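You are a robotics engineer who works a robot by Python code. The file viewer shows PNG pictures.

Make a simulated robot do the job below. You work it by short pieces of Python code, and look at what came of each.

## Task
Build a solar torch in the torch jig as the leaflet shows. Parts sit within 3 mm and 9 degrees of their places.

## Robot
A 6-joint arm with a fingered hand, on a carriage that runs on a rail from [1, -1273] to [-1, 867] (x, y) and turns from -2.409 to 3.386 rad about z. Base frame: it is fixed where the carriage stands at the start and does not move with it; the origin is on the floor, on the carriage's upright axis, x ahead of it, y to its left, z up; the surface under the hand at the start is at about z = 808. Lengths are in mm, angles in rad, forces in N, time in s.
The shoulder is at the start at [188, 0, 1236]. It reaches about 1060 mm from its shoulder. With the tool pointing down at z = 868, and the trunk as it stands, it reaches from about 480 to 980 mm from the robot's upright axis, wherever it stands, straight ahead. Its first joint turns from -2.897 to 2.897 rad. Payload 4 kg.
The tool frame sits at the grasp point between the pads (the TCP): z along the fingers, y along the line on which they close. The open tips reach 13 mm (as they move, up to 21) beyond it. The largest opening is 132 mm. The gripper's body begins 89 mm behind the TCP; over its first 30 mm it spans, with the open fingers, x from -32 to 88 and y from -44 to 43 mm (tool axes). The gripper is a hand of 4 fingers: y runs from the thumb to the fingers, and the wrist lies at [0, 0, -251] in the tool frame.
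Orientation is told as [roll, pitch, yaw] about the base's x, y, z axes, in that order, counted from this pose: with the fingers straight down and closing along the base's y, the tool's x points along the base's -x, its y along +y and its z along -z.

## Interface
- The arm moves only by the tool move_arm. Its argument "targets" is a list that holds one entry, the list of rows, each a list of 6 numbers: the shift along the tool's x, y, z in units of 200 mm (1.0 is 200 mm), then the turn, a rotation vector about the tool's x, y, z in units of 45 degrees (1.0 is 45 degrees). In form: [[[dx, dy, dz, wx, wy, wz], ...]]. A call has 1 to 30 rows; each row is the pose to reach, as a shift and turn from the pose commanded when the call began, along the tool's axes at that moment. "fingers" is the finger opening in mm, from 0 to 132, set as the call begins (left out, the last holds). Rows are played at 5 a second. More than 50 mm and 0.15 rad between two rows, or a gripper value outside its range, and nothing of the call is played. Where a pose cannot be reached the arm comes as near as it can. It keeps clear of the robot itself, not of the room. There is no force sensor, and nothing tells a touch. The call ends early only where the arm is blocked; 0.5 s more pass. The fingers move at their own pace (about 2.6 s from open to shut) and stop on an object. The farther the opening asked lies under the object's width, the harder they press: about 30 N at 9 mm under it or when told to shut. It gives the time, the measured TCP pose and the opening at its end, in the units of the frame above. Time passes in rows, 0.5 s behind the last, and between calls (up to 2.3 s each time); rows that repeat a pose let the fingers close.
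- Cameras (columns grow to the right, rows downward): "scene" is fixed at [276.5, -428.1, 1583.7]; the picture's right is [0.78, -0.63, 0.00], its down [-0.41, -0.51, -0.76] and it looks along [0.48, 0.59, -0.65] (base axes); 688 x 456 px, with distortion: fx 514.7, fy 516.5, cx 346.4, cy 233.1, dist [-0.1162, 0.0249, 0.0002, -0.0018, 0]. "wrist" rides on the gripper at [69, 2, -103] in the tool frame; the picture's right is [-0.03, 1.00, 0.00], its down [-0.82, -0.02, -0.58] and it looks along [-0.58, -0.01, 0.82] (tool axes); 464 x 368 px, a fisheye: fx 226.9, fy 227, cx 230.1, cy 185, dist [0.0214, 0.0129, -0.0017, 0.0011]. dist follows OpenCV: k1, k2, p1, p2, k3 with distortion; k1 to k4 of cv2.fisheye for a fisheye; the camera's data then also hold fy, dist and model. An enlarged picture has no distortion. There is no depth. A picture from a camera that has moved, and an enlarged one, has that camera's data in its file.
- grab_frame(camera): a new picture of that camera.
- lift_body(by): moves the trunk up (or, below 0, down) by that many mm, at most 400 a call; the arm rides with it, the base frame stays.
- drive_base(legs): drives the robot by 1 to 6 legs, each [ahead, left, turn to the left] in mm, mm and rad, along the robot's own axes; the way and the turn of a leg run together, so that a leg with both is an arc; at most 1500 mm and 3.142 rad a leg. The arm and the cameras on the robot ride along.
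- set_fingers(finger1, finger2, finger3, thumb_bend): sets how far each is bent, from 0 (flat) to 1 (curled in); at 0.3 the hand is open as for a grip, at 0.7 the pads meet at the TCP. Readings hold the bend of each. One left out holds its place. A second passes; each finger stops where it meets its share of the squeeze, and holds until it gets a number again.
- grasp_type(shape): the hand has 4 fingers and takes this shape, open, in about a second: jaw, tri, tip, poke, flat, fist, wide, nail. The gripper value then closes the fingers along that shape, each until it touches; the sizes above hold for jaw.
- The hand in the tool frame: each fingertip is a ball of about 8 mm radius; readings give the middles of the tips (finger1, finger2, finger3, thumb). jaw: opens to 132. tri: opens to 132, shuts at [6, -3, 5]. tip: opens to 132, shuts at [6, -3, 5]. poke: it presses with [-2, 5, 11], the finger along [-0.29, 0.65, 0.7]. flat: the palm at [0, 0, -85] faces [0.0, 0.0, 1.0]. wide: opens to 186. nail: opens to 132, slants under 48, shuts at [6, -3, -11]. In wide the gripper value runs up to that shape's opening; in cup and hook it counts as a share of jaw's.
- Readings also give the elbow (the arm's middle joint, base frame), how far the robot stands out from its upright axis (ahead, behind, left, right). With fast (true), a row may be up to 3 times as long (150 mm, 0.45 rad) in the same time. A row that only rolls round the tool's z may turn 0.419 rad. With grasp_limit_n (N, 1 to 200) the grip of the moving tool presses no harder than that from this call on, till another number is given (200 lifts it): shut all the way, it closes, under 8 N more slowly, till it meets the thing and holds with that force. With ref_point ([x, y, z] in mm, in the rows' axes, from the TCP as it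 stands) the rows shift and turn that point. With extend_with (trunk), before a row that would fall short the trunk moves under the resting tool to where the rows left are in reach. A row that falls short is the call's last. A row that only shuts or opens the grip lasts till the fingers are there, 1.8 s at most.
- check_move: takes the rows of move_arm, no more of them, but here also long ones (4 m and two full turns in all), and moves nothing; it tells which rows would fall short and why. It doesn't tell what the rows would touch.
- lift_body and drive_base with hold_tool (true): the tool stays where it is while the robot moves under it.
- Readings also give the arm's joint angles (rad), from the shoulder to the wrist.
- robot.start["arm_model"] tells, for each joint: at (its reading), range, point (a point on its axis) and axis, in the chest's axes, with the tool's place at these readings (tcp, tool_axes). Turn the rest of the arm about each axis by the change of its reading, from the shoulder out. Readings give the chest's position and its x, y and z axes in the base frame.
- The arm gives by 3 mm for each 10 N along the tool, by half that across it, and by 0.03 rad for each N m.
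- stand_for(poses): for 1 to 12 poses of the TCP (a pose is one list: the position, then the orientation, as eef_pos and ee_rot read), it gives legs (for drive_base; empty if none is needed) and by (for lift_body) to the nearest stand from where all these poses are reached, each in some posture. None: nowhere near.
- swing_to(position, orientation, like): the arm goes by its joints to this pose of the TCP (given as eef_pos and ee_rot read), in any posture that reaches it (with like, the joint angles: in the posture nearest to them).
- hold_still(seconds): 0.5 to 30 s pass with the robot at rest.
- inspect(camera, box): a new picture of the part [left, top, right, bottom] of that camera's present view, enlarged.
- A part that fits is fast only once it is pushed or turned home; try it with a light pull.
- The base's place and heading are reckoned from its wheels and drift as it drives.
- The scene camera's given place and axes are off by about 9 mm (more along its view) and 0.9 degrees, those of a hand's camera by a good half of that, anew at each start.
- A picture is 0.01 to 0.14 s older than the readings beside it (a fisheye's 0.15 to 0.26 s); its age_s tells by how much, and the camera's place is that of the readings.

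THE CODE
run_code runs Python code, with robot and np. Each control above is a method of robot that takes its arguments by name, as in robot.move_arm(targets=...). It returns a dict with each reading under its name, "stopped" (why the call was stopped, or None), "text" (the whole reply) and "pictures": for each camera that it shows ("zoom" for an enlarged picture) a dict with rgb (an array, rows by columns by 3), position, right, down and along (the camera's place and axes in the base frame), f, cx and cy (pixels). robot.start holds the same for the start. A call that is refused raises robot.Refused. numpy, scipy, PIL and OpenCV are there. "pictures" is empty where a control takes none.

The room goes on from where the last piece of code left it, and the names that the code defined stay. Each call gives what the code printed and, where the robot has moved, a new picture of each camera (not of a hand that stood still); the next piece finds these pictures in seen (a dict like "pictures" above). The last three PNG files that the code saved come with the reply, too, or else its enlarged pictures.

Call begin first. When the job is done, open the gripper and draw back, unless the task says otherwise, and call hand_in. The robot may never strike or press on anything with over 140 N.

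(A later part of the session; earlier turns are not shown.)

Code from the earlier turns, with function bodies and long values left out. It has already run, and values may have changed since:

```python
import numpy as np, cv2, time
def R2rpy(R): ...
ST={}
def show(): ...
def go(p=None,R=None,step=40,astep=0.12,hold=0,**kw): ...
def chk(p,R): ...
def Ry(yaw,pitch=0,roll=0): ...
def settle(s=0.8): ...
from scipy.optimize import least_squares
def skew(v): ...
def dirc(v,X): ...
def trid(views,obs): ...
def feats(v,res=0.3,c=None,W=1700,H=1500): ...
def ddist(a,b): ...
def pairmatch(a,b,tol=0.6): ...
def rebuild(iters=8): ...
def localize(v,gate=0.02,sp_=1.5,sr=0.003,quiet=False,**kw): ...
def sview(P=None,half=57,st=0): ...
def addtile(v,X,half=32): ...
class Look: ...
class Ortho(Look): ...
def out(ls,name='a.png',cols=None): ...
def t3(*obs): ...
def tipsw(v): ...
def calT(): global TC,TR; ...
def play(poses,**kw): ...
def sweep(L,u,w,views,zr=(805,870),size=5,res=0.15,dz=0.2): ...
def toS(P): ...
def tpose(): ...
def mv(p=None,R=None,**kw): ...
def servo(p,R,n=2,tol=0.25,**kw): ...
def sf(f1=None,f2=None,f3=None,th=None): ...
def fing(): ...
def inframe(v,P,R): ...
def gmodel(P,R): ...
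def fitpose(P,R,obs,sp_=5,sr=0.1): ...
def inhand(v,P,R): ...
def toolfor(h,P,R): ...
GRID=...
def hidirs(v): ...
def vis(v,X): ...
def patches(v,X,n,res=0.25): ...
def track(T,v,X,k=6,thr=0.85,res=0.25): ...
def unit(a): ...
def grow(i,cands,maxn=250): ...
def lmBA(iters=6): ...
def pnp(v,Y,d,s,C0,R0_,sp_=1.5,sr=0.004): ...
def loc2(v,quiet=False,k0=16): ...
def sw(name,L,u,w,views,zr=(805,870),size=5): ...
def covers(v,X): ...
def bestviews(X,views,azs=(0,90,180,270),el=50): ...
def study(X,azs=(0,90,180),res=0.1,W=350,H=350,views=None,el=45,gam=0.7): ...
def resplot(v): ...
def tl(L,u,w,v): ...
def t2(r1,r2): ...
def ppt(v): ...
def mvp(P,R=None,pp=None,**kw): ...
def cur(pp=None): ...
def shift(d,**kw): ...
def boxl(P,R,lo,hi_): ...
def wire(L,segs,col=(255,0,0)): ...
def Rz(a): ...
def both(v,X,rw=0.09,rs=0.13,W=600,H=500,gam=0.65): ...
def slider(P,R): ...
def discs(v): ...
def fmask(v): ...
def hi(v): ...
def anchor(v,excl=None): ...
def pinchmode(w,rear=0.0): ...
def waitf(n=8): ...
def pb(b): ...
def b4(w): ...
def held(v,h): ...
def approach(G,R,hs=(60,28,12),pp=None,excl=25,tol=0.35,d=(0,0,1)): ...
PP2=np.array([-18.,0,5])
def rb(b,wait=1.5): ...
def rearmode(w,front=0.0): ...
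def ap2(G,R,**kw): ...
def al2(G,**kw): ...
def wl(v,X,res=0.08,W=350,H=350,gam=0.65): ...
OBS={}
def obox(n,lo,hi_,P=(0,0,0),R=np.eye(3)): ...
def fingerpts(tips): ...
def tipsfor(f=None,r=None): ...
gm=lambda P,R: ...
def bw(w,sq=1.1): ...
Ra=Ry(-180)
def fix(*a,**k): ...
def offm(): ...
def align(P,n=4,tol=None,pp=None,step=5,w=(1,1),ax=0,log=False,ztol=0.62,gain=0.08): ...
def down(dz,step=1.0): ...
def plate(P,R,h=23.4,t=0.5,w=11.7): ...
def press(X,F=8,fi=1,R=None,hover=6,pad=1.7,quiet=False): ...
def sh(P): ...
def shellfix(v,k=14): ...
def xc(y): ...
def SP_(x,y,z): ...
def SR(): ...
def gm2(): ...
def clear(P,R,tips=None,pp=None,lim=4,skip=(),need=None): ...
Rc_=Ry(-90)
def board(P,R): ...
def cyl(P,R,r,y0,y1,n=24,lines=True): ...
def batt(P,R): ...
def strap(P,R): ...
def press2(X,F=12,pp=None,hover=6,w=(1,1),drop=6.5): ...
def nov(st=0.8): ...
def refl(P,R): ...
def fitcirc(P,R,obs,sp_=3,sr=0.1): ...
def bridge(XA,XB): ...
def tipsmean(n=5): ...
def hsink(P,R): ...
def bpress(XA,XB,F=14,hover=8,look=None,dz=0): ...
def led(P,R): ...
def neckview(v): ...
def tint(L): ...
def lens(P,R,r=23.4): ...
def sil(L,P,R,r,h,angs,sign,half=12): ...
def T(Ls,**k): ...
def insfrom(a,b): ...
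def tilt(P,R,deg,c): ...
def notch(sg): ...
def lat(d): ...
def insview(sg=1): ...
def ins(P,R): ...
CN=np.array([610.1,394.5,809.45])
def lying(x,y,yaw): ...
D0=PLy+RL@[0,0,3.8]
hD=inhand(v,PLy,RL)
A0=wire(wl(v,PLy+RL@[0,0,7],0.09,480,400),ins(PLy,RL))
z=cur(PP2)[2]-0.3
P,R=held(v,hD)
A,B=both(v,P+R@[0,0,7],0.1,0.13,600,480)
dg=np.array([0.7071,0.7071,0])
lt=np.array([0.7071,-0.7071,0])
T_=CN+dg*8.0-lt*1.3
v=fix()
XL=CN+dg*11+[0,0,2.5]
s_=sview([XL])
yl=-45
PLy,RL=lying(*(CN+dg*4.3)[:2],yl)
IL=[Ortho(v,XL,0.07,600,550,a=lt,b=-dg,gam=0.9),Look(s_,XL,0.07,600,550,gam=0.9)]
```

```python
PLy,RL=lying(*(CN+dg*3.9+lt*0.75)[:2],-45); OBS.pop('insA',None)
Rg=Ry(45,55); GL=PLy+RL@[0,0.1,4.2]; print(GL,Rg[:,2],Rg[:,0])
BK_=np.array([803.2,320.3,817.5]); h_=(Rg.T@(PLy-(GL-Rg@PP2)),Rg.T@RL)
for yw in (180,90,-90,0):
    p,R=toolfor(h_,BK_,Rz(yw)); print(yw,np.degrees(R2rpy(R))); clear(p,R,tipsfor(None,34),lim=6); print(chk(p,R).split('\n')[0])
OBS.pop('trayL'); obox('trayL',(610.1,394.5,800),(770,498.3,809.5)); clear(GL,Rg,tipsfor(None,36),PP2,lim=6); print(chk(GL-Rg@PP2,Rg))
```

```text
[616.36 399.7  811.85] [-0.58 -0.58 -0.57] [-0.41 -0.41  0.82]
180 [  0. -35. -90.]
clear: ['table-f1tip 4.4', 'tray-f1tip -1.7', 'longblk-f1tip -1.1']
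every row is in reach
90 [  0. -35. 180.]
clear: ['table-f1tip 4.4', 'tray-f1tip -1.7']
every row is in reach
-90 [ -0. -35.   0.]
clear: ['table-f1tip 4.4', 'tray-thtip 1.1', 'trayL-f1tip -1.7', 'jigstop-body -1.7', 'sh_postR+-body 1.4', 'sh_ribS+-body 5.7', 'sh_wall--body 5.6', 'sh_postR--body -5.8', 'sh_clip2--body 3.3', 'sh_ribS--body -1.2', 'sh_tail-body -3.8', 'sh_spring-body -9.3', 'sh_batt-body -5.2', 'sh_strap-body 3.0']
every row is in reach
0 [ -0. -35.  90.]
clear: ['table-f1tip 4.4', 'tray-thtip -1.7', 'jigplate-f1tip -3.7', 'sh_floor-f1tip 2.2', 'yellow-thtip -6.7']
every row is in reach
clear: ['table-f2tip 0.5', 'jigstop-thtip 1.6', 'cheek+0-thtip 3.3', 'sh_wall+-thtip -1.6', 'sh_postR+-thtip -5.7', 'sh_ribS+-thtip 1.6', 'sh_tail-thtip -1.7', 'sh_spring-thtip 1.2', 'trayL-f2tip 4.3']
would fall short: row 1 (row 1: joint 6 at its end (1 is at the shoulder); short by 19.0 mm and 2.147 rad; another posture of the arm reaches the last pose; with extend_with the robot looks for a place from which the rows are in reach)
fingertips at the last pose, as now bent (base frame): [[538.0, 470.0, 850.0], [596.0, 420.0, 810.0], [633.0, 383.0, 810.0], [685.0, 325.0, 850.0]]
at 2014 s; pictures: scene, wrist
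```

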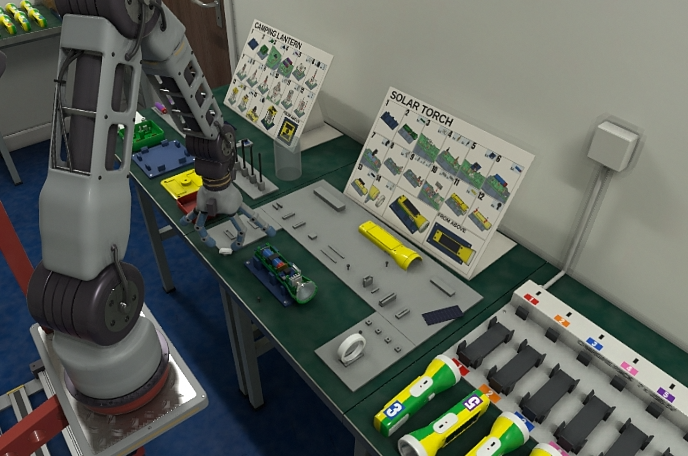

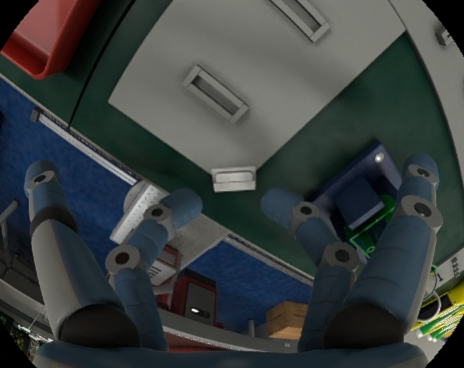

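```python
Rg=Ry(45,58); shift([15,10,70],step=15); sf(0.56,None,None,0.56); waitf(); rb(0.585); waitf(); fing()
mvp([640,420,900],Ry(-50),pp=PP2); mvp([640,420,900],Ry(45),pp=PP2); print(chk(GL-Rg@PP2,Rg).split('\n')[0])
for P_ in ([640,420,900],GL+[8,8,40],GL+[0,0,15],GL): clear(P_,Rg,pp=PP2,lim=6)
mvp([640,420,900],Rg,pp=PP2,astep=0.08); v=fix(); anchor(v,(GL,25)); mvp(GL+[5,5,35],Rg,pp=PP2,step=12)
G2=GRID[3:]+[[u-48,w-48,u+48,w+48] for u,w in ((230,290),(90,130),(370,130))]
v=fix(boxes=G2); A,B=both(v,GL,0.09,0.1,600,450)
for L in (A,B): wire(L,ins(PLy,RL))
out([A,B]); show()
```

```text
tips [[18.2, 30.7, 4.6], [-18.7, 27.3, 4.3], [-18.0, -28.7, 5.4], [17.8, -31.2, 5.3]] bend [0.56, 0.58, 0.58, 0.56] open 47.4
tips [[18.2, 30.7, 4.6], [-18.7, 27.3, 4.3], [-18.0, -28.7, 5.4], [17.8, -31.2, 5.3]] bend [0.56, 0.58, 0.58, 0.56] open 47.4
every row is in reach
clear: ok
clear: ok
clear: ok
clear: ['table-f2tip 0.2', 'rods-wrist 5.0', 'trayL-f2tip 4.3']
loc 94/288 med 0.00059 sd 0.13 tool [634.66 414.96 917.94] [-0.03 57.58 45.06] -cmd [-2.88 -2.57 -0.97]
loc 66/193 med 0.00062 sd 0.08 tool [618.27 400.44 864.76] [ 0.06 58.02 45.13] -cmd [-2.23 -3.08 -0.97]
t 2039.5 pos [618.5, 404.5, 862.6] rot [-0.005, 1.013, 0.782] open 47.4 cmd [620.49 403.52 865.73] [-0.008, 1.014, 0.774] j [-0.649, 0.857, 0.0, 1.693, -0.119, 1.6, -1.646]
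at 2040 s; pictures: scene, wrist, a.png
```

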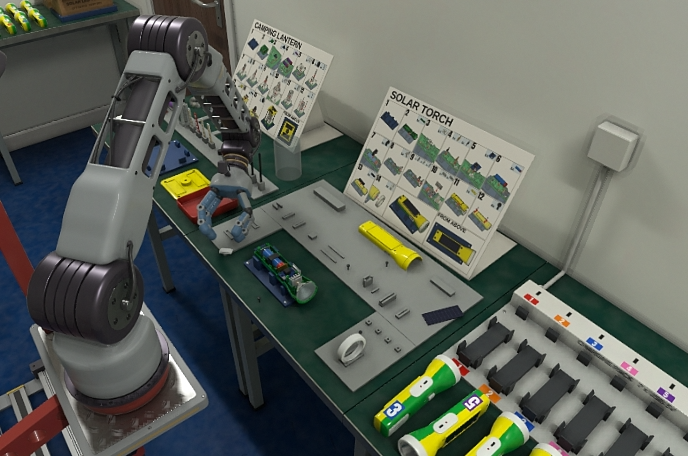

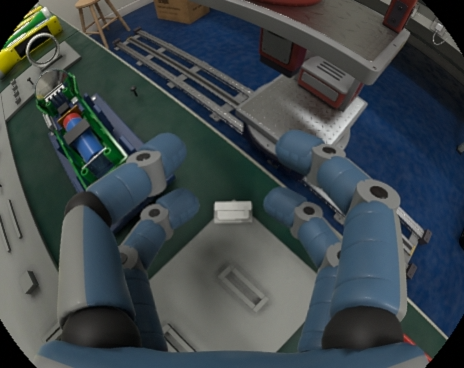

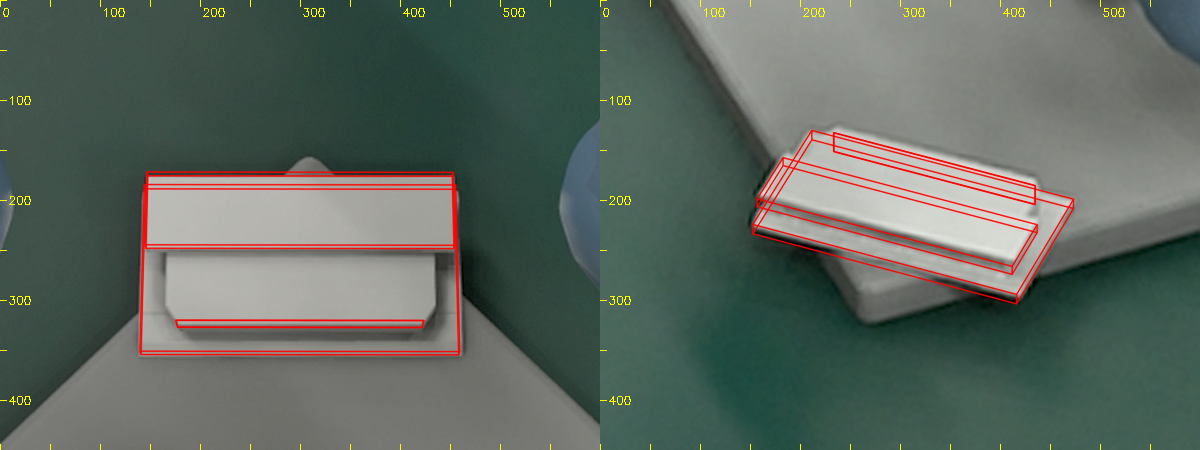

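```python
GRID0=GRID; GRID=G2
PLy=PLy+dg*0.25; GL=PLy+RL@[0,0.3,3.4]
anchor(v,(GL,25)); v=al2(GL+[0,0,14],n=1,step=5); anchor(v,(GL,25)); v=al2(GL,n=3,step=2.5); print(RL.T@(cur(PP2)-PLy)); ls=[]
for b in (0.612,0.628,0.642):
    rb(b); v=nov(0); ls.append(wire(wl(v,GL,0.085,450,380),ins(PLy,RL)))
out(ls); out([wire(Look(sview([GL]),GL,0.11,600,450),ins(PLy,RL))],'b.png')
```

```text
align n 61 err [-1.16  0.03  1.06] rpy [ 0.22 58.02 45.28]
align n 72 err [0.37 0.34 0.6 ] rpy [ 0.   57.94 45.11]
[ 0.02 -0.3   3.91]
tips [[18.2, 30.7, 4.6], [-18.8, 23.4, 4.4], [-18.4, -23.2, 5.5], [17.8, -31.2, 5.3]] bend [0.56, 0.61, 0.61, 0.56] open 47.4
tips [[18.2, 30.7, 4.6], [-17.6, 22.2, 5.1], [-17.7, -21.3, 5.1], [17.8, -31.2, 5.3]] bend [0.56, 0.62, 0.62, 0.56] open 47.4
tips [[18.2, 30.7, 4.6], [-18.8, 20.6, 5.1], [-17.7, -20.7, 6.7], [17.8, -31.2, 5.3]] bend [0.56, 0.62, 0.62, 0.56] open 47.4
at 2051 s; pictures: scene, wrist, a.png, b.png
```

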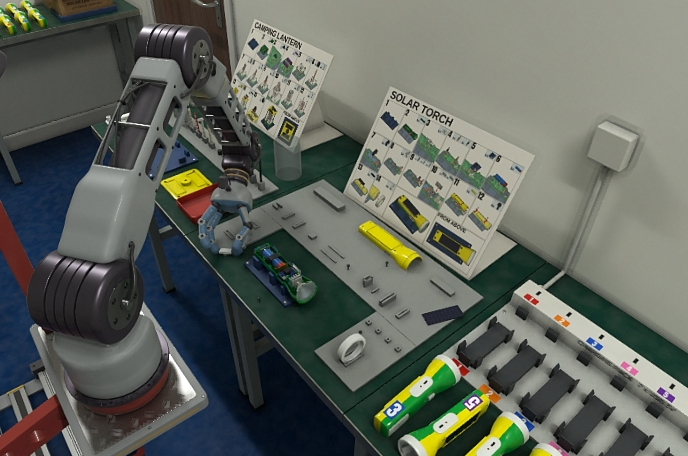

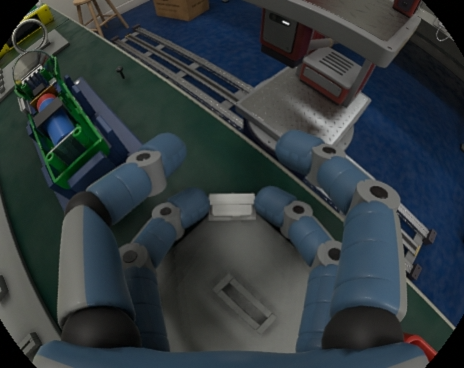

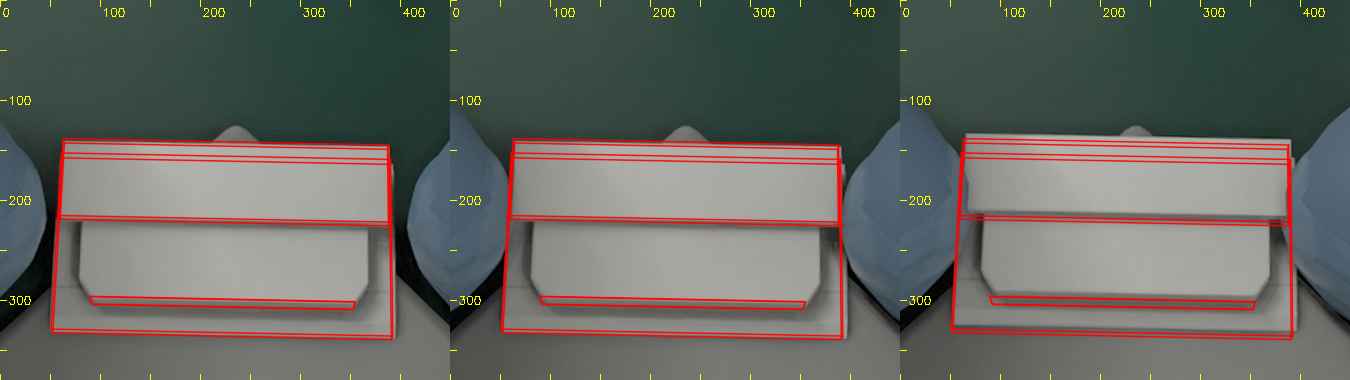

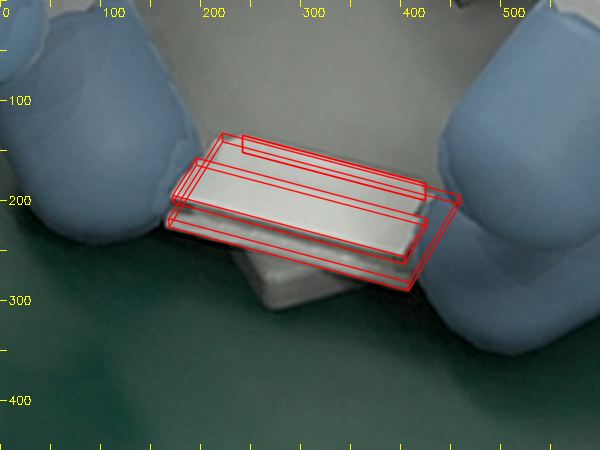

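```python
v=fix(quiet=True); hL=inhand(v,PLy-dg*0.6,RL); shift([2,2,4],step=1); v=fix(quiet=True); P,R=held(v,hL); A,B=both(v,P+R@[0,0,6],0.07,0.1,600,450)
for L in (A,B): wire(L,ins(P,R))
out([A,B]); fing()
```

```text
tips [[18.2, 30.7, 4.6], [-18.8, 20.6, 5.1], [-17.7, -20.7, 6.7], [17.8, -31.2, 5.3]] bend [0.56, 0.62, 0.62, 0.56] open 47.4
at 2054 s; pictures: scene, wrist, a.png
```

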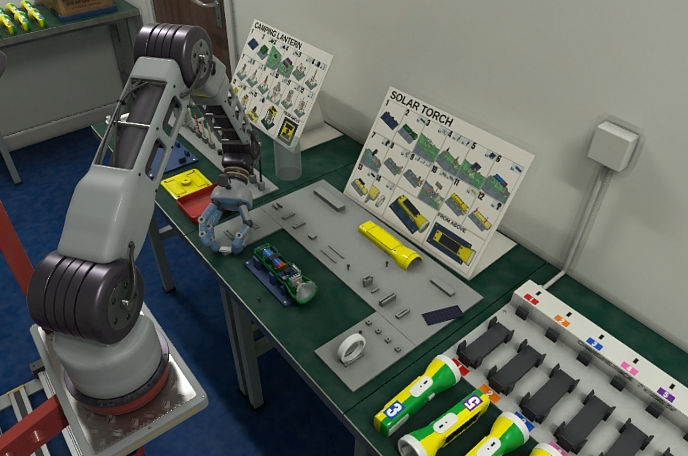

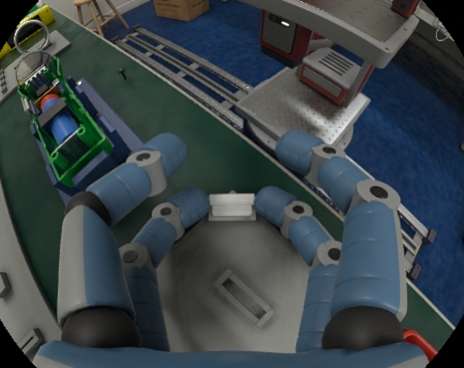

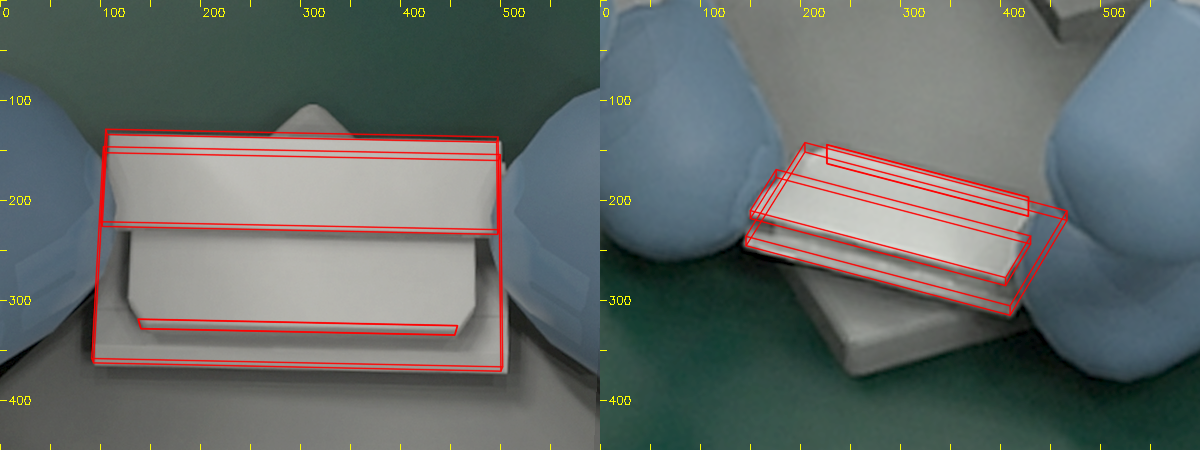

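```python
GRID=GRID0
shift([10,6,25],step=6); mvp([690,412,850],Ry(45,58),pp=PP2,step=10); clear([700,412,850],Ry(45,0),pp=PP2,need=5); mvp([700,412,852],Ry(45,0),pp=PP2,step=10,astep=0.07)
shift([0,0,25],step=10); mvp([740,410,877],Ry(-90),pp=PP2,astep=0.1); mvp([790,350,850],Ry(-90),pp=PP2,step=12)
clear(cur(PP2),Rc_,tipsfor(None,26),PP2,need=5); sf(0,None,None,0); waitf(); sf(0,None,None,0); waitf(); fing()
v=fix(); P,R=held(v,hL); A,B=both(v,P+R@[0,0,6],0.07,0.1,600,450)
for L in (A,B): wire(L,ins(P,R))
out([A,B])
```

```text
clear: ok
clear: ok
tips [[18.2, 58.5, 5.1], [-18.8, 20.6, 5.1], [-18.4, -19.3, 5.8], [18.0, -70.5, 1.4]] bend [0.4, 0.62, 0.63, 0.41] open 114.1
loc 71/188 med 0.00061 sd 0.05 tool [789.64 369.87 853.07] [  0.03  -0.2  -90.27] -cmd [-2.93 -0.89 -2.36]
at 2074 s; pictures: scene, wrist, a.png
```

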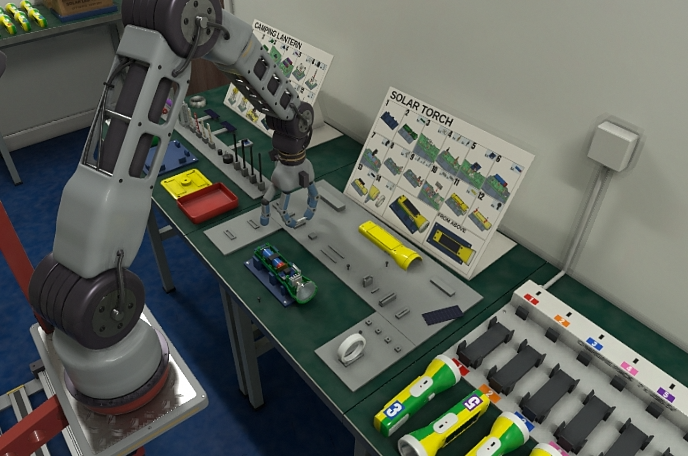

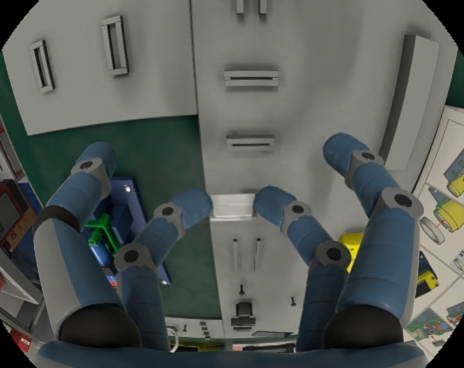

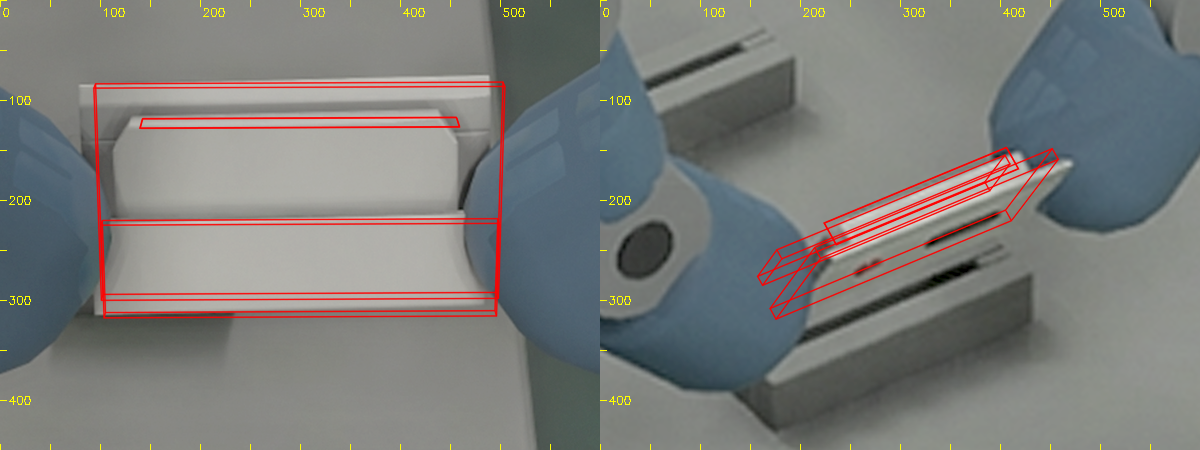

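```python
for i in range(3):
    sf(0,None,None,0); settle(1.0); fing()
    if ST['r']['fingertips'][0][1]>99 and ST['r']['fingertips'][3][1]<-99: break
P1,R1=fitpose(P,R,[(A,(14.2,2.2,15.6),(80,85)),(A,(-14.2,2.2,15.6),(489,76)),(A,(13.7,-2.3,0),(95,314)),(B,(-14.2,2.4,15.6),(472,162)),(B,(7.54,2.5,7.7),(267,267)),(B,(0.5,2.5,7.7),(327,246)),(B,(-8.45,2.5,7.7),(398,214))],sr=0.3)
print(R[:,0],R1[:,2])
```

```text
tips [[17.8, 68.6, 2.3], [-18.8, 20.6, 5.1], [-18.4, -19.3, 5.8], [17.2, -78.7, 0.9]] bend [0.33, 0.62, 0.63, 0.37] open 132.4
tips [[18.0, 79.1, -1.1], [-18.8, 20.6, 5.1], [-18.4, -19.3, 5.8], [17.7, -85.9, -1.1]] bend [0.26, 0.62, 0.63, 0.34] open 150.1
tips [[17.7, 86.7, -3.5], [-18.8, 20.6, 5.1], [-18.4, -19.3, 5.8], [17.8, -95.0, -7.1]] bend [0.19, 0.62, 0.63, 0.31] open 165.9
fit [ 2.38 -6.88 -0.59] [ -16.22   63.48 -124.91] res [   2.7   56.8  -90.8  -99.6    4.1   -1.9 -143.4  107.1   93.6  -95.8   15.2  -27.6  -79.4   65. ]
[-1.    0.01 -0.  ] [ 0.15 -0.32  0.94]
at 2080 s; pictures: scene, wrist
```

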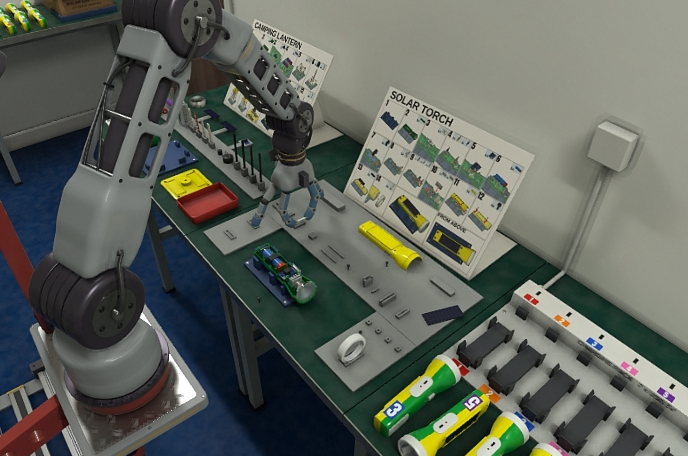

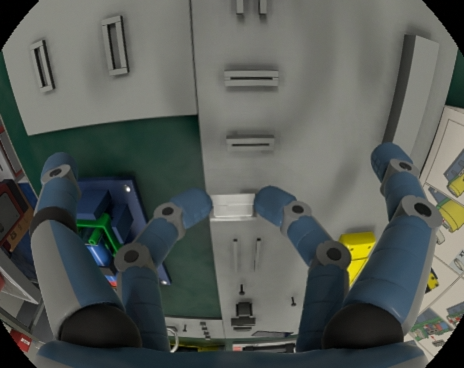

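```python
for i in range(5):
    sf(0,None,None,0); settle(1.0)
    if ST['r']['fingertips'][0][1]>101 and ST['r']['fingertips'][3][1]<-101: break
fing()
P1,R1=fitpose(P,R,[(A,(-14.2,2.2,15.6),(80,85)),(A,(14.2,2.2,15.6),(489,76)),(A,(-13.7,-2.3,0),(95,314)),(B,(-14.2,2.4,15.6),(472,162)),(B,(7.54,2.5,7.7),(267,267)),(B,(0.5,2.5,7.7),(327,246)),(B,(-8.45,2.5,7.7),(398,214))],sr=0.3)
hL=inhand(v,P1,R1); p,Rt_=toolfor(hL,BK_,Rz(180)); print(np.degrees(R2rpy(Rt_)),R1.T@(cur(PP2)-P1))
for L in (A,B): wire(L.draw(),ins(P1,R1))
out([A,B])
```

```text
tips [[17.8, 99.7, -10.5], [-18.8, 20.6, 5.1], [-18.4, -19.3, 5.8], [18.0, -104.9, -14.4]] bend [0.03, 0.62, 0.63, 0.16] open 190.0
fit [ 0.79 -1.11 -0.62] [-2.41  1.47 -0.06] res [ 0.2 -1.2 -2.3 -0.7 -1.   0.4 -2.3 -0.2 -1.1  1.1 -2.3 -1.   1.   1.9]
[  1.29 -29.64 -89.84] [ 0.94 -1.49  4.54]
at 2090 s; pictures: scene, wrist, a.png
```

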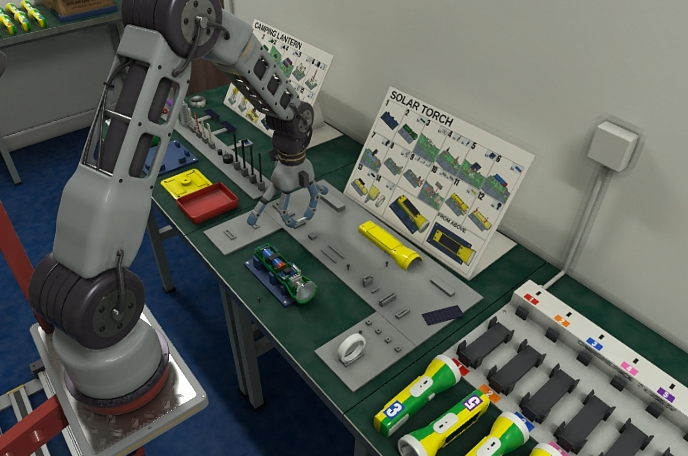

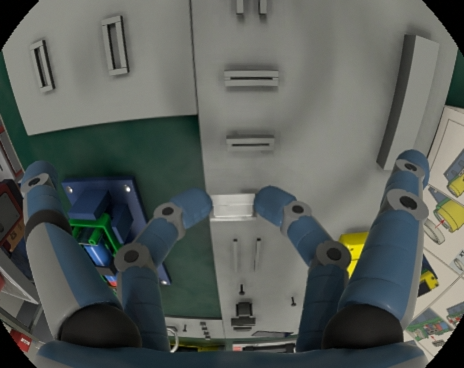

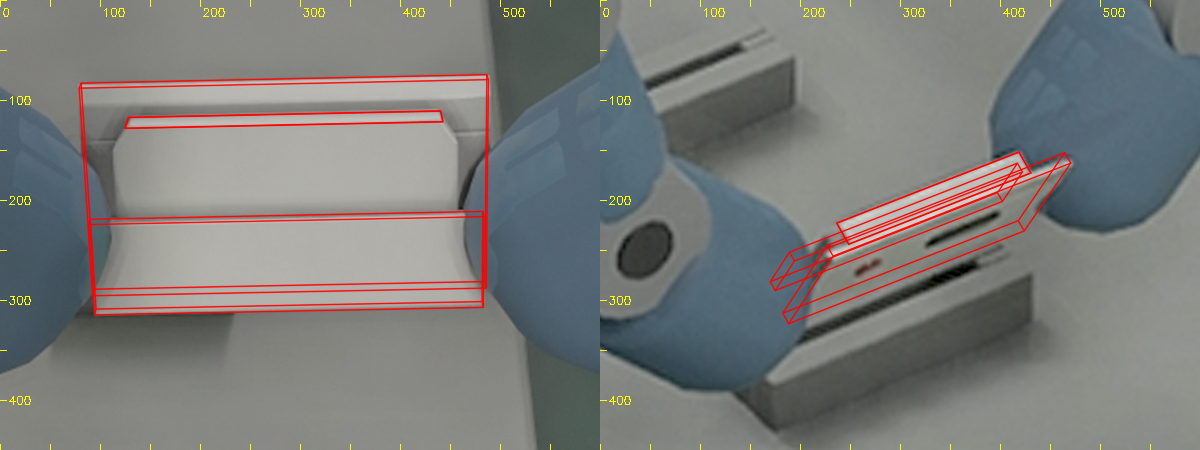

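```python
ppL=hL[0]; clear(BK_,Rt_,pp=ppL,lim=5,need=0)
mvp(BK_+[0,0,25],Rt_,pp=ppL,step=8,astep=0.06); v=fix(); anchor(v,(BK_,25)); v=align(BK_+[0,0,8],pp=ppL,n=1,step=4); anchor(v,(BK_,25)); v=align(BK_+[0,0,2],pp=ppL,n=2,step=2)
P,R=held(v,hL); A,B=both(v,P+R@[0,0,6],0.07,0.08,600,450)
for L in (A,B): wire(L,ins(P,R))
out([A,B])
```

```text
clear: ['tray-f1tip 2.3', 'longblk-f1tip 3.0', 'block-f3tip 4.6']
loc 5/38 med 0.00042 sd 0.22 tool [801.98 338.96 842.92] [  1.16 -29.74 -89.59] -cmd [-3.04 -1.84 -1.92]
WEAK FIX
align n 16 err [-0.16 -0.94  1.2 ] rpy [  1.44 -29.69 -89.64]
align n 19 err [-0.53  0.16  0.02] rpy [  1.89 -29.45 -89.96]
at 2099 s; pictures: scene, wrist, a.png
```

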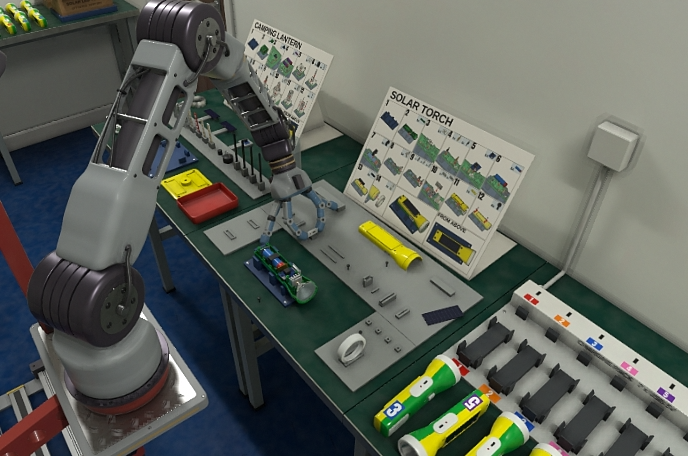

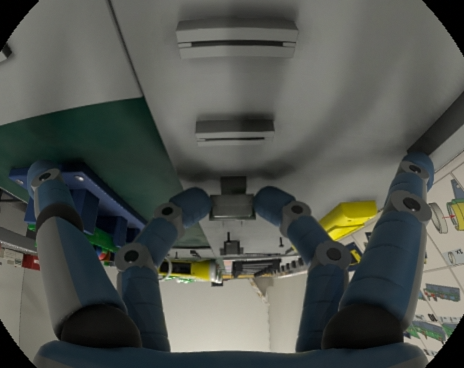

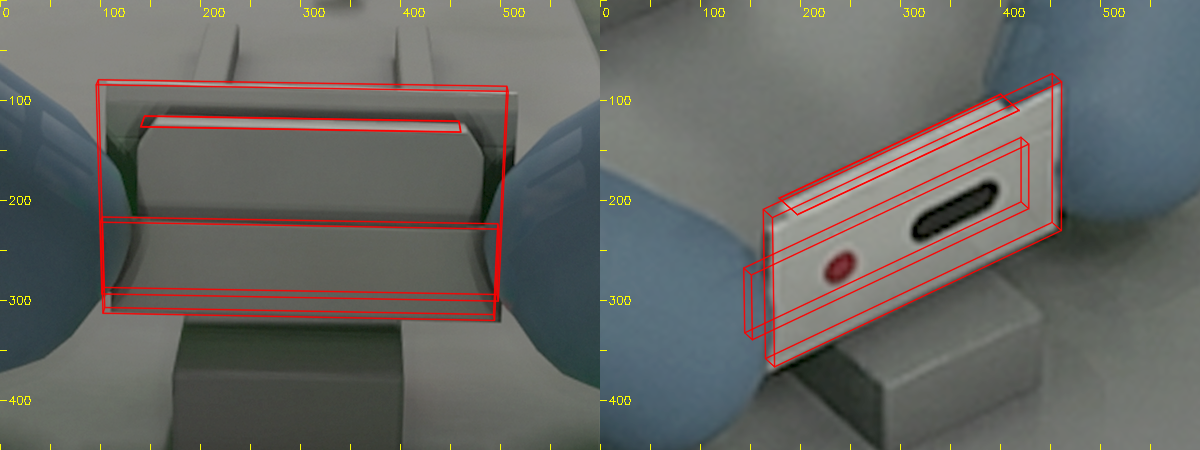

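```python
go(ST['cp']+[0,0,-2],step=0.7); v=nov(); P,R=held(v,hL); A=wire(Look(sview([P]),BK_+[0,0,6],0.08,450,400),ins(P,R))
rb(0.615); rb(0.59); B=wire(Look(sview([P]),BK_+[0,0,6],0.08,450,400),ins(P,R))
shift([0,6,35],step=5); mvp(BK_+[0,0,55],Rc_,pp=PP2,step=10); v=fix(); PA,RA=BK_+[-0.8,0,0],Rz(180); C,D=both(v,BK_+[0,0,8],0.07,0.08,500,400)
for L in (C,D): wire(L,ins(PA,RA))
out([A,B,C,D],cols=2)
```

```text
tips [[17.3, 103.9, -13.2], [-18.0, 21.9, 5.9], [-18.1, -20.6, 5.7], [18.4, -102.9, -12.6]] bend [0.0, 0.61, 0.62, 0.17] open 190.6
tips [[17.3, 103.9, -13.2], [-18.0, 26.2, 4.2], [-18.5, -26.4, 5.0], [17.7, -103.9, -13.9]] bend [0.0, 0.59, 0.59, 0.13] open 192.2
loc 54/309 med 0.00057 sd 0.05 tool [803.37 339.3  877.04] [ -0.34  -0.3  -90.1 ] -cmd [-2.8  -0.54 -1.95]
at 2110 s; pictures: scene, wrist, a.png
```

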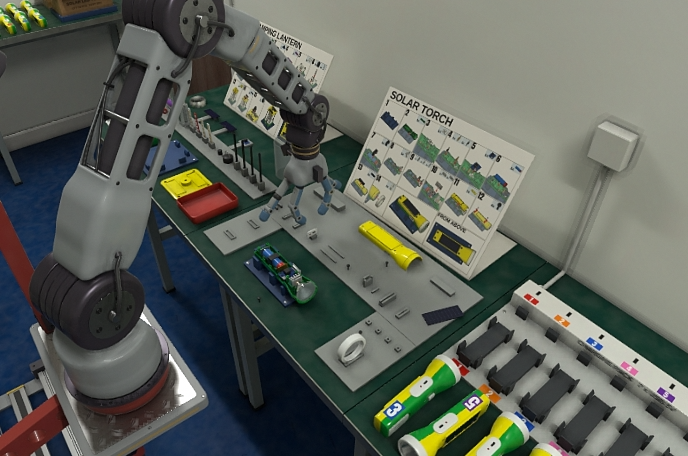

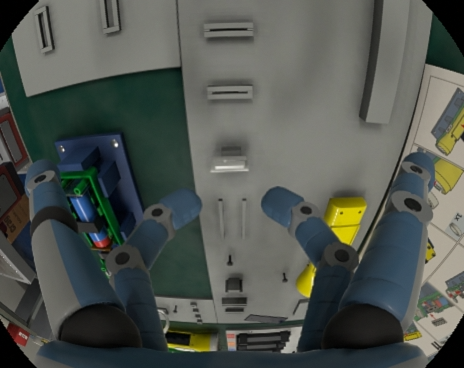

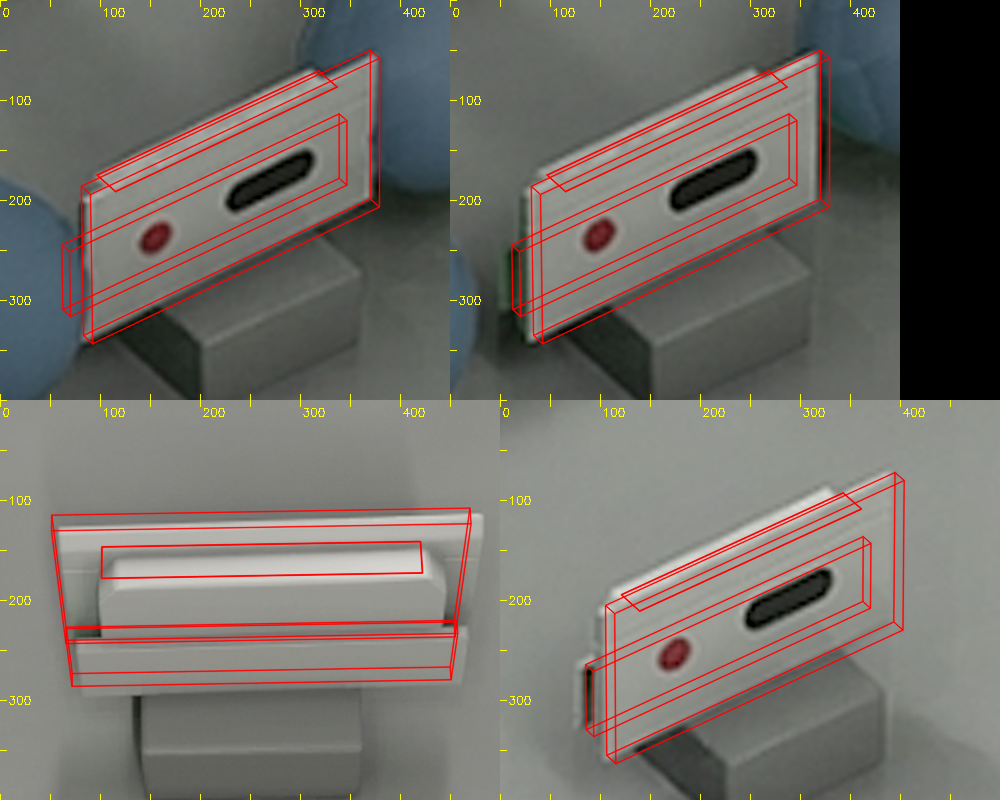

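```python
def fitflat(P,R,obs):
    f=lambda x:np.concatenate([L.px(P+[x[0],x[1],0]+Rz(x[2])@R@np.array(q,float))[0]-uv for L,q,uv in obs])
    o=least_squares(f,np.zeros(3)); x=o.x; print('flat fit',x,'res',o.fun.round(1)); return P+[x[0],x[1],0],Rz(x[2])@R
PA,RA=fitflat(PA,RA,[(C,(-14.25,2.5,15.9),(59,126)),(C,(14.25,2.5,15.9),(482,114)),(C,(-13.7,-2.3,0.2),(79,296)),(C,(13.7,-2.3,0.2),(463,286))])
ya=np.degrees(np.arctan2(RA[1,0],RA[0,0]))%360; print(PA,ya)
gi=np.array([0,1.9,11.0]); GA=PA+RA@gi; Rg=Ry(ya-270); anchor(v,(GA,25))
v=ap2(GA,Rg,hs=(25,12)); v=al2(GA,w=(0.2,1),step=3); print('in part frame',RA.T@(cur(PP2)-GA))
A,B=both(v,PA+[0,0,9],0.07,0.08,600,450)
for L in (A,B): wire(L,ins(PA,RA))
out([A,B])
```

```text
flat fit [-0.69  0.87  0.66] res [ 0.8 -0.9 -1.1 -0.1  2.1  0.9 -1.8  0.4]
[801.71 321.17 817.5 ] 180.65802140582971
align n 55 err [0.32 0.33 0.04] rpy [ -0.01   0.14 -89.58]
align n 45 err [0.42 0.34 0.62] rpy [ -0.03   0.16 -89.57]
in part frame [-0.42 -0.34  0.62]
at 2114 s; pictures: scene, wrist, a.png
```

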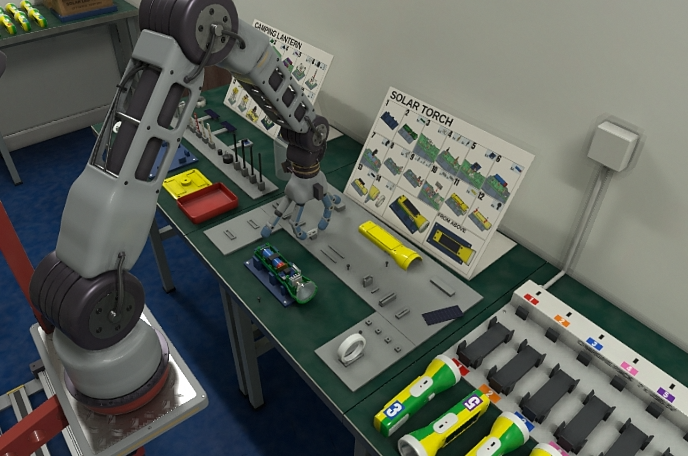

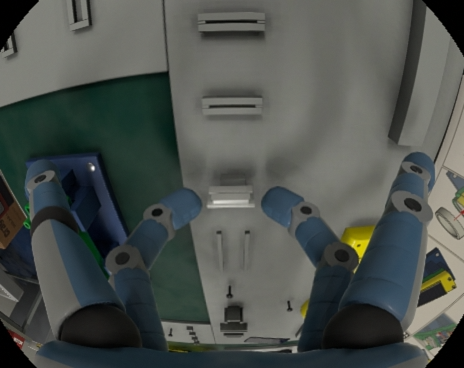

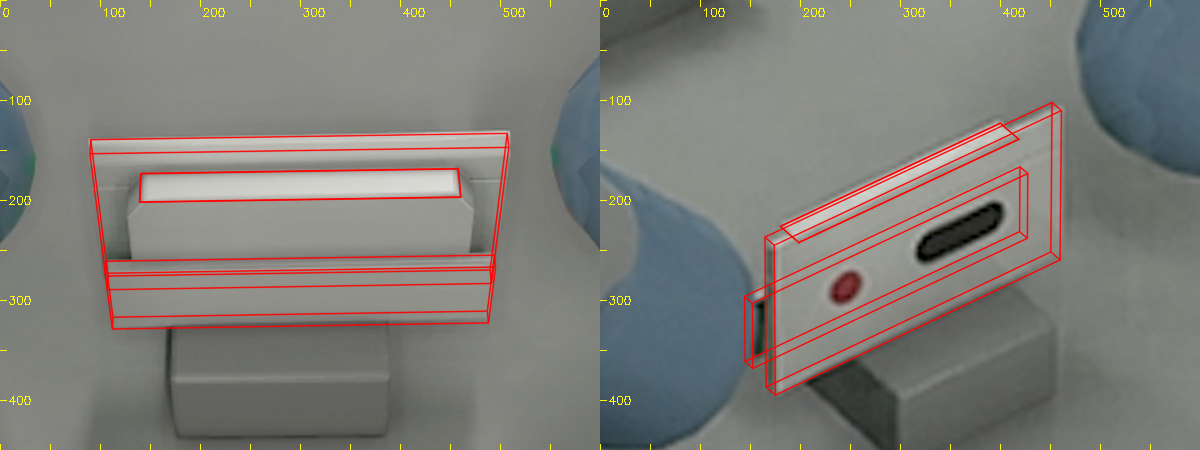

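```python
lat([-0.78,-0.63,-1]); v=fix(quiet=True); print('in part frame',RA.T@(cur(PP2)-GA))
for b in (0.603,0.617,0.630,0.642): rb(b)
v=fix(quiet=True); hi_=inhand(v,PA,RA); A0=wire(wl(v,PA+[0,0,9],0.07,500,400),ins(PA,RA)); B0=wire(Look(sview([GA]),PA+[0,0,9],0.075,500,400),ins(PA,RA))
shift([0,0,2],step=0.5); v=fix(quiet=True); P,R=held(v,hi_); A,B=both(v,P+[0,0,9],0.07,0.075,500,400)
for L in (A,B): wire(L,ins(P,R))
out([A0,B0,A,B],cols=2)
```

```text
in part frame [ 0.14  0.41 -0.68]
tips [[18.1, 102.9, -12.8], [-18.3, 25.2, 4.7], [-18.8, -24.1, 5.0], [17.7, -103.9, -13.9]] bend [0.0, 0.6, 0.6, 0.13] open 191.8
tips [[18.1, 102.9, -12.8], [-18.1, 22.7, 5.1], [-17.4, -22.7, 5.6], [17.7, -103.9, -13.9]] bend [0.0, 0.61, 0.61, 0.14] open 191.8
tips [[18.1, 102.9, -12.8], [-18.2, 20.5, 5.9], [-18.2, -21.7, 6.4], [17.7, -103.9, -13.9]] bend [0.0, 0.62, 0.62, 0.14] open 191.8
tips [[18.1, 102.9, -12.8], [-18.2, 20.5, 5.9], [-18.2, -21.7, 6.4], [17.7, -103.9, -13.9]] bend [0.0, 0.62, 0.62, 0.14] open 191.8
at 2128 s; pictures: scene, wrist, a.png
```

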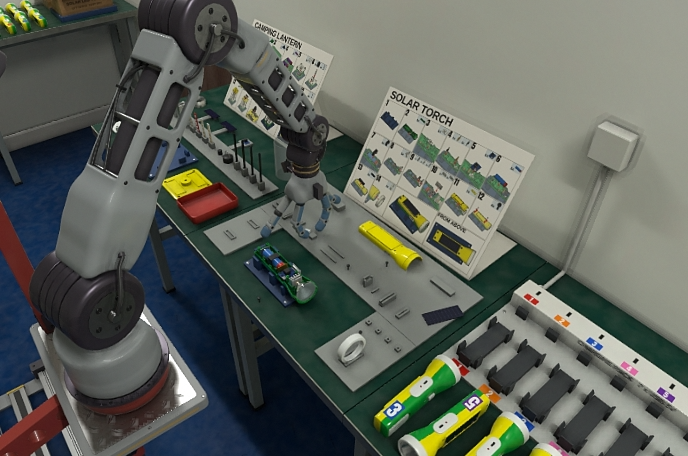

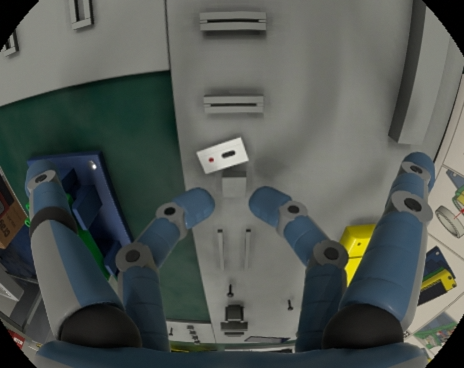

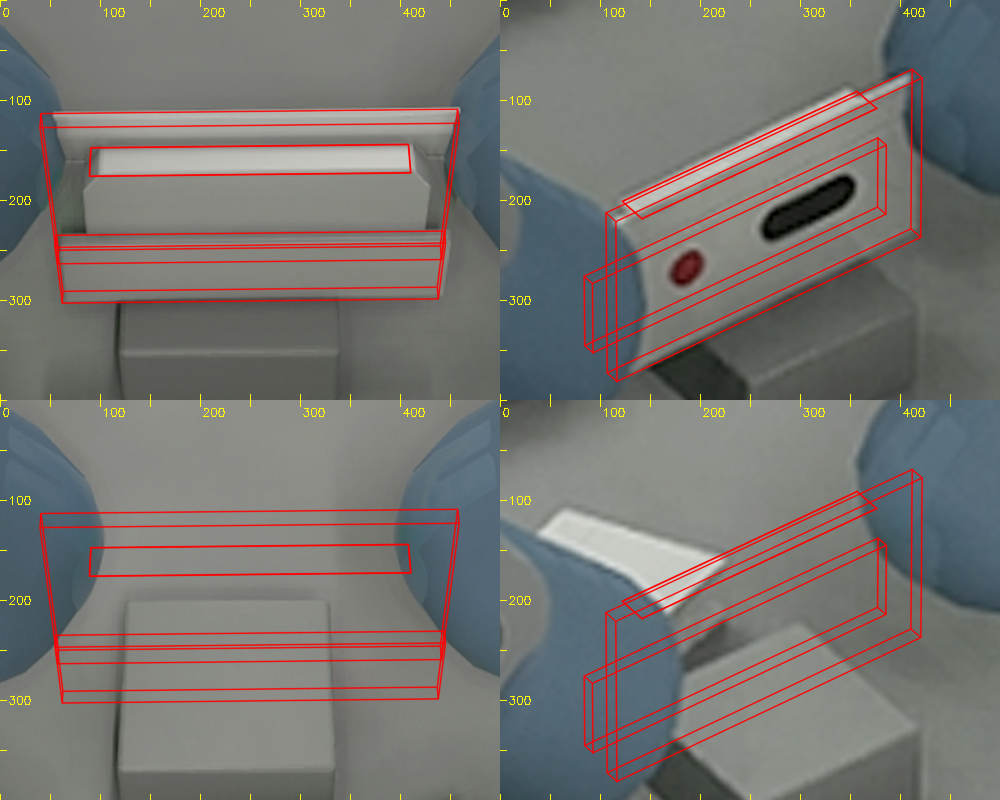

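```python
rb(0.585); shift([0,10,30],step=8); v=fix(); XL=np.array([797,342,812.]); addtile(v,XL,40); s_=sview([XL]); va=v
mv([770,345,885],Ra,step=20); v=fix(); addtile(v,XL,40)
IL=[Ortho(va,XL,0.09,500,500,gam=0.9),Ortho(v,XL,0.09,500,500,gam=0.9),Look(s_,XL,0.09,500,500,gam=0.9)]; out(IL); print(OBS['sh_cube'][2:],[k for k in OBS if k.startswith('sh_')][-10:])
```

```text
tips [[18.1, 102.9, -12.8], [-18.1, 28.0, 5.1], [-17.5, -27.8, 4.7], [17.7, -103.9, -13.9]] bend [0.0, 0.58, 0.58, 0.12] open 191.9
loc 73/246 med 0.00033 sd 0.04 tool [801.56 347.08 864.77] [  0.01   0.12 -89.6 ] -cmd [-2.39 -0.16 -2.23]
loc 93/395 med 0.00058 sd 0.05 tool [770.22 344.77 885.1 ] [   0.17   -0.52 -179.63] -cmd [-2.17 -0.39 -2.13]
(array([663., 222., 843.]), array([675. , 234.3, 853. ])) ['sh_blk1', 'sh_blk2', 'sh_slider', 'sh_brass', 'sh_spring', 'sh_board', 'sh_cube', 'sh_usb', 'sh_batt', 'sh_strap']
at 2137 s; pictures: scene, wrist, a.png
```

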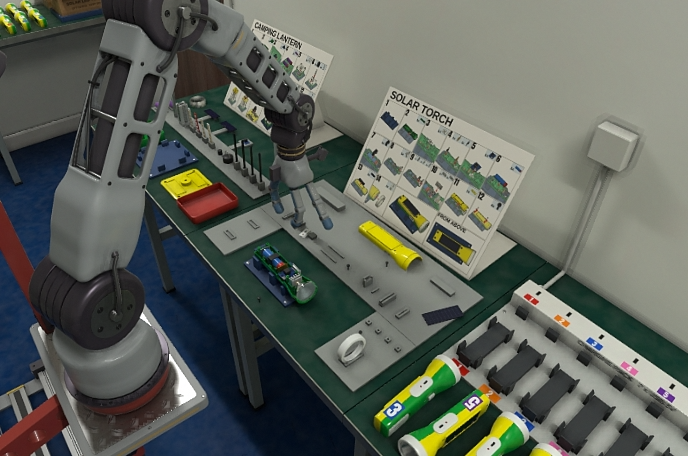

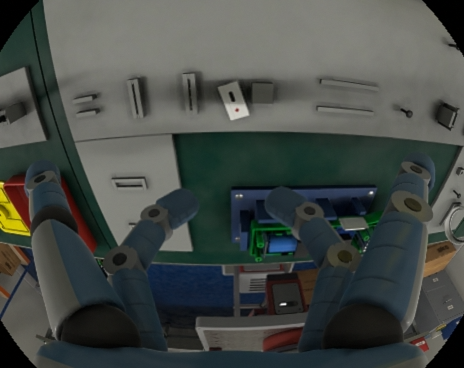

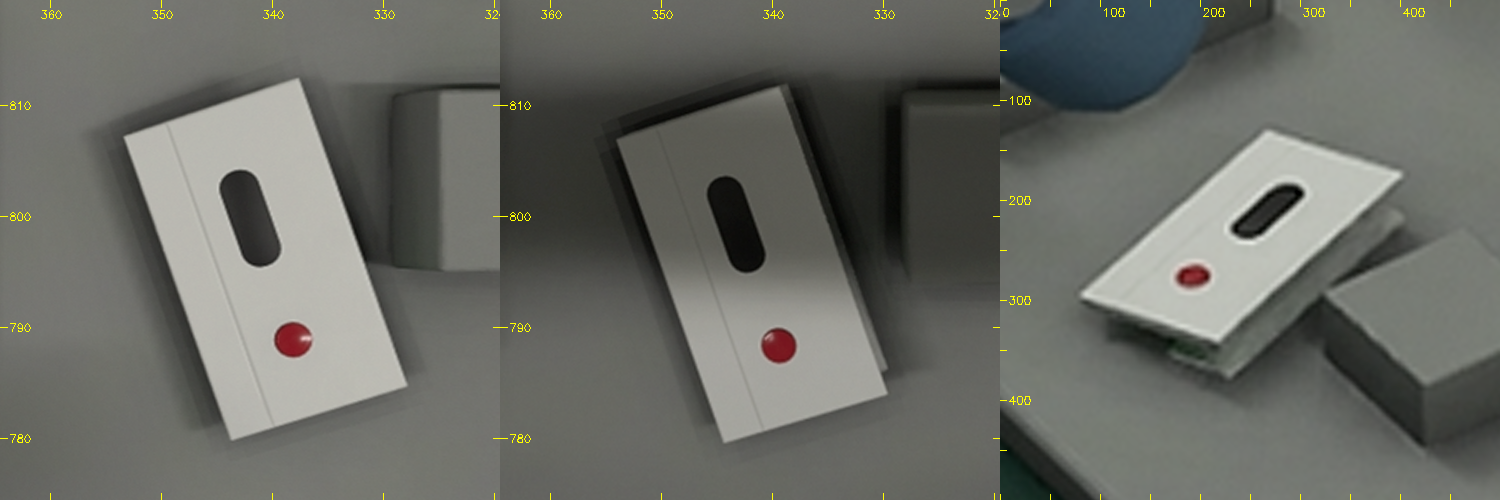

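```python
c=[t3((IL[0],*a),(IL[1],*b),(IL[2],*s)) for a,b,s in (((124,137),(117,141),(269,130)),((298,78),(280,86),(402,174)),((407,386),(387,394),(220,343)),((231,440),(224,442),(81,296)))]
for q in c: print(q)
c=np.array([q[0] for q in c]); ex=unit(c[2]-c[1]+c[3]-c[0]); ez=unit(c[0]-c[1]+c[3]-c[2]); ey=unit(np.cross(ez,ex)); RL=np.stack([ex,ey,np.cross(ex,ey)],1); PLy=(c[1]+c[2])/2-ey*2.5; print(PLy,RL)
yl=np.degrees(np.arctan2(-ex[1],-ex[0])); D0=PLy+RL@[0,0,5.0]; D0[2]=809.45+7.0; print(yl,D0)
clear(D0,Ry(yl-90),pp=PP2,skip=('tray',),lim=3,need=0)
mvp(D0+[0,0,50],Ry(yl-90),pp=PP2,step=15); v=fix(quiet=True); anchor(v,(D0,25)); v=al2(D0+[0,0,12],n=1,step=6); v=al2(D0,step=2); rb(0.612); rb(0.628); rb(0.640); v=fix(quiet=True); hD=inhand(v,PLy,RL); A0=wire(wl(v,PLy+RL@[0,0,7],0.09,480,400),ins(PLy,RL))
shift(Rz(yl)@[24,0,0],step=4); v=fix(quiet=True); P,R=held(v,hD); A,B=both(v,P+R@[0,0,7],0.09,0.12,480,400)
for L in (A,B): wire(L,ins(P,R))
out([A0,A,B]); print(P,cur(PP2))
```

```text
(array([807.11, 353.78, 813.26]), array([0.04, 0.13, 0.16]))
(array([812.17, 339.43, 815.43]), array([0.05, 0.14, 0.18]))
(array([785.13, 329.76, 815.28]), array([0.07, 0.17, 0.17]))
(array([780.08, 344.22, 813.13]), array([0.07, 0.08, 0.1 ]))
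[798.78 334.27 812.88] [[-0.94 -0.05 -0.33]
 [-0.34  0.13  0.93]
 [-0.    0.99 -0.14]]
19.582002678246813 [797.12 338.93 816.45]
clear: ['jigstop-thtip -4.0']
Traceback (most recent call last):
  File "code220", line 5, in <module>
    clear(D0,Ry(yl-90),pp=PP2,skip=('tray',),lim=3,need=0)
    ~~~~~^^^^^^^^^^^^^^^^^^^^^^^^^^^^^^^^^^^^^^^^^^^^^^^^^
RuntimeError: too close
at 2137 s; pictures: none, as the robot has not moved
```

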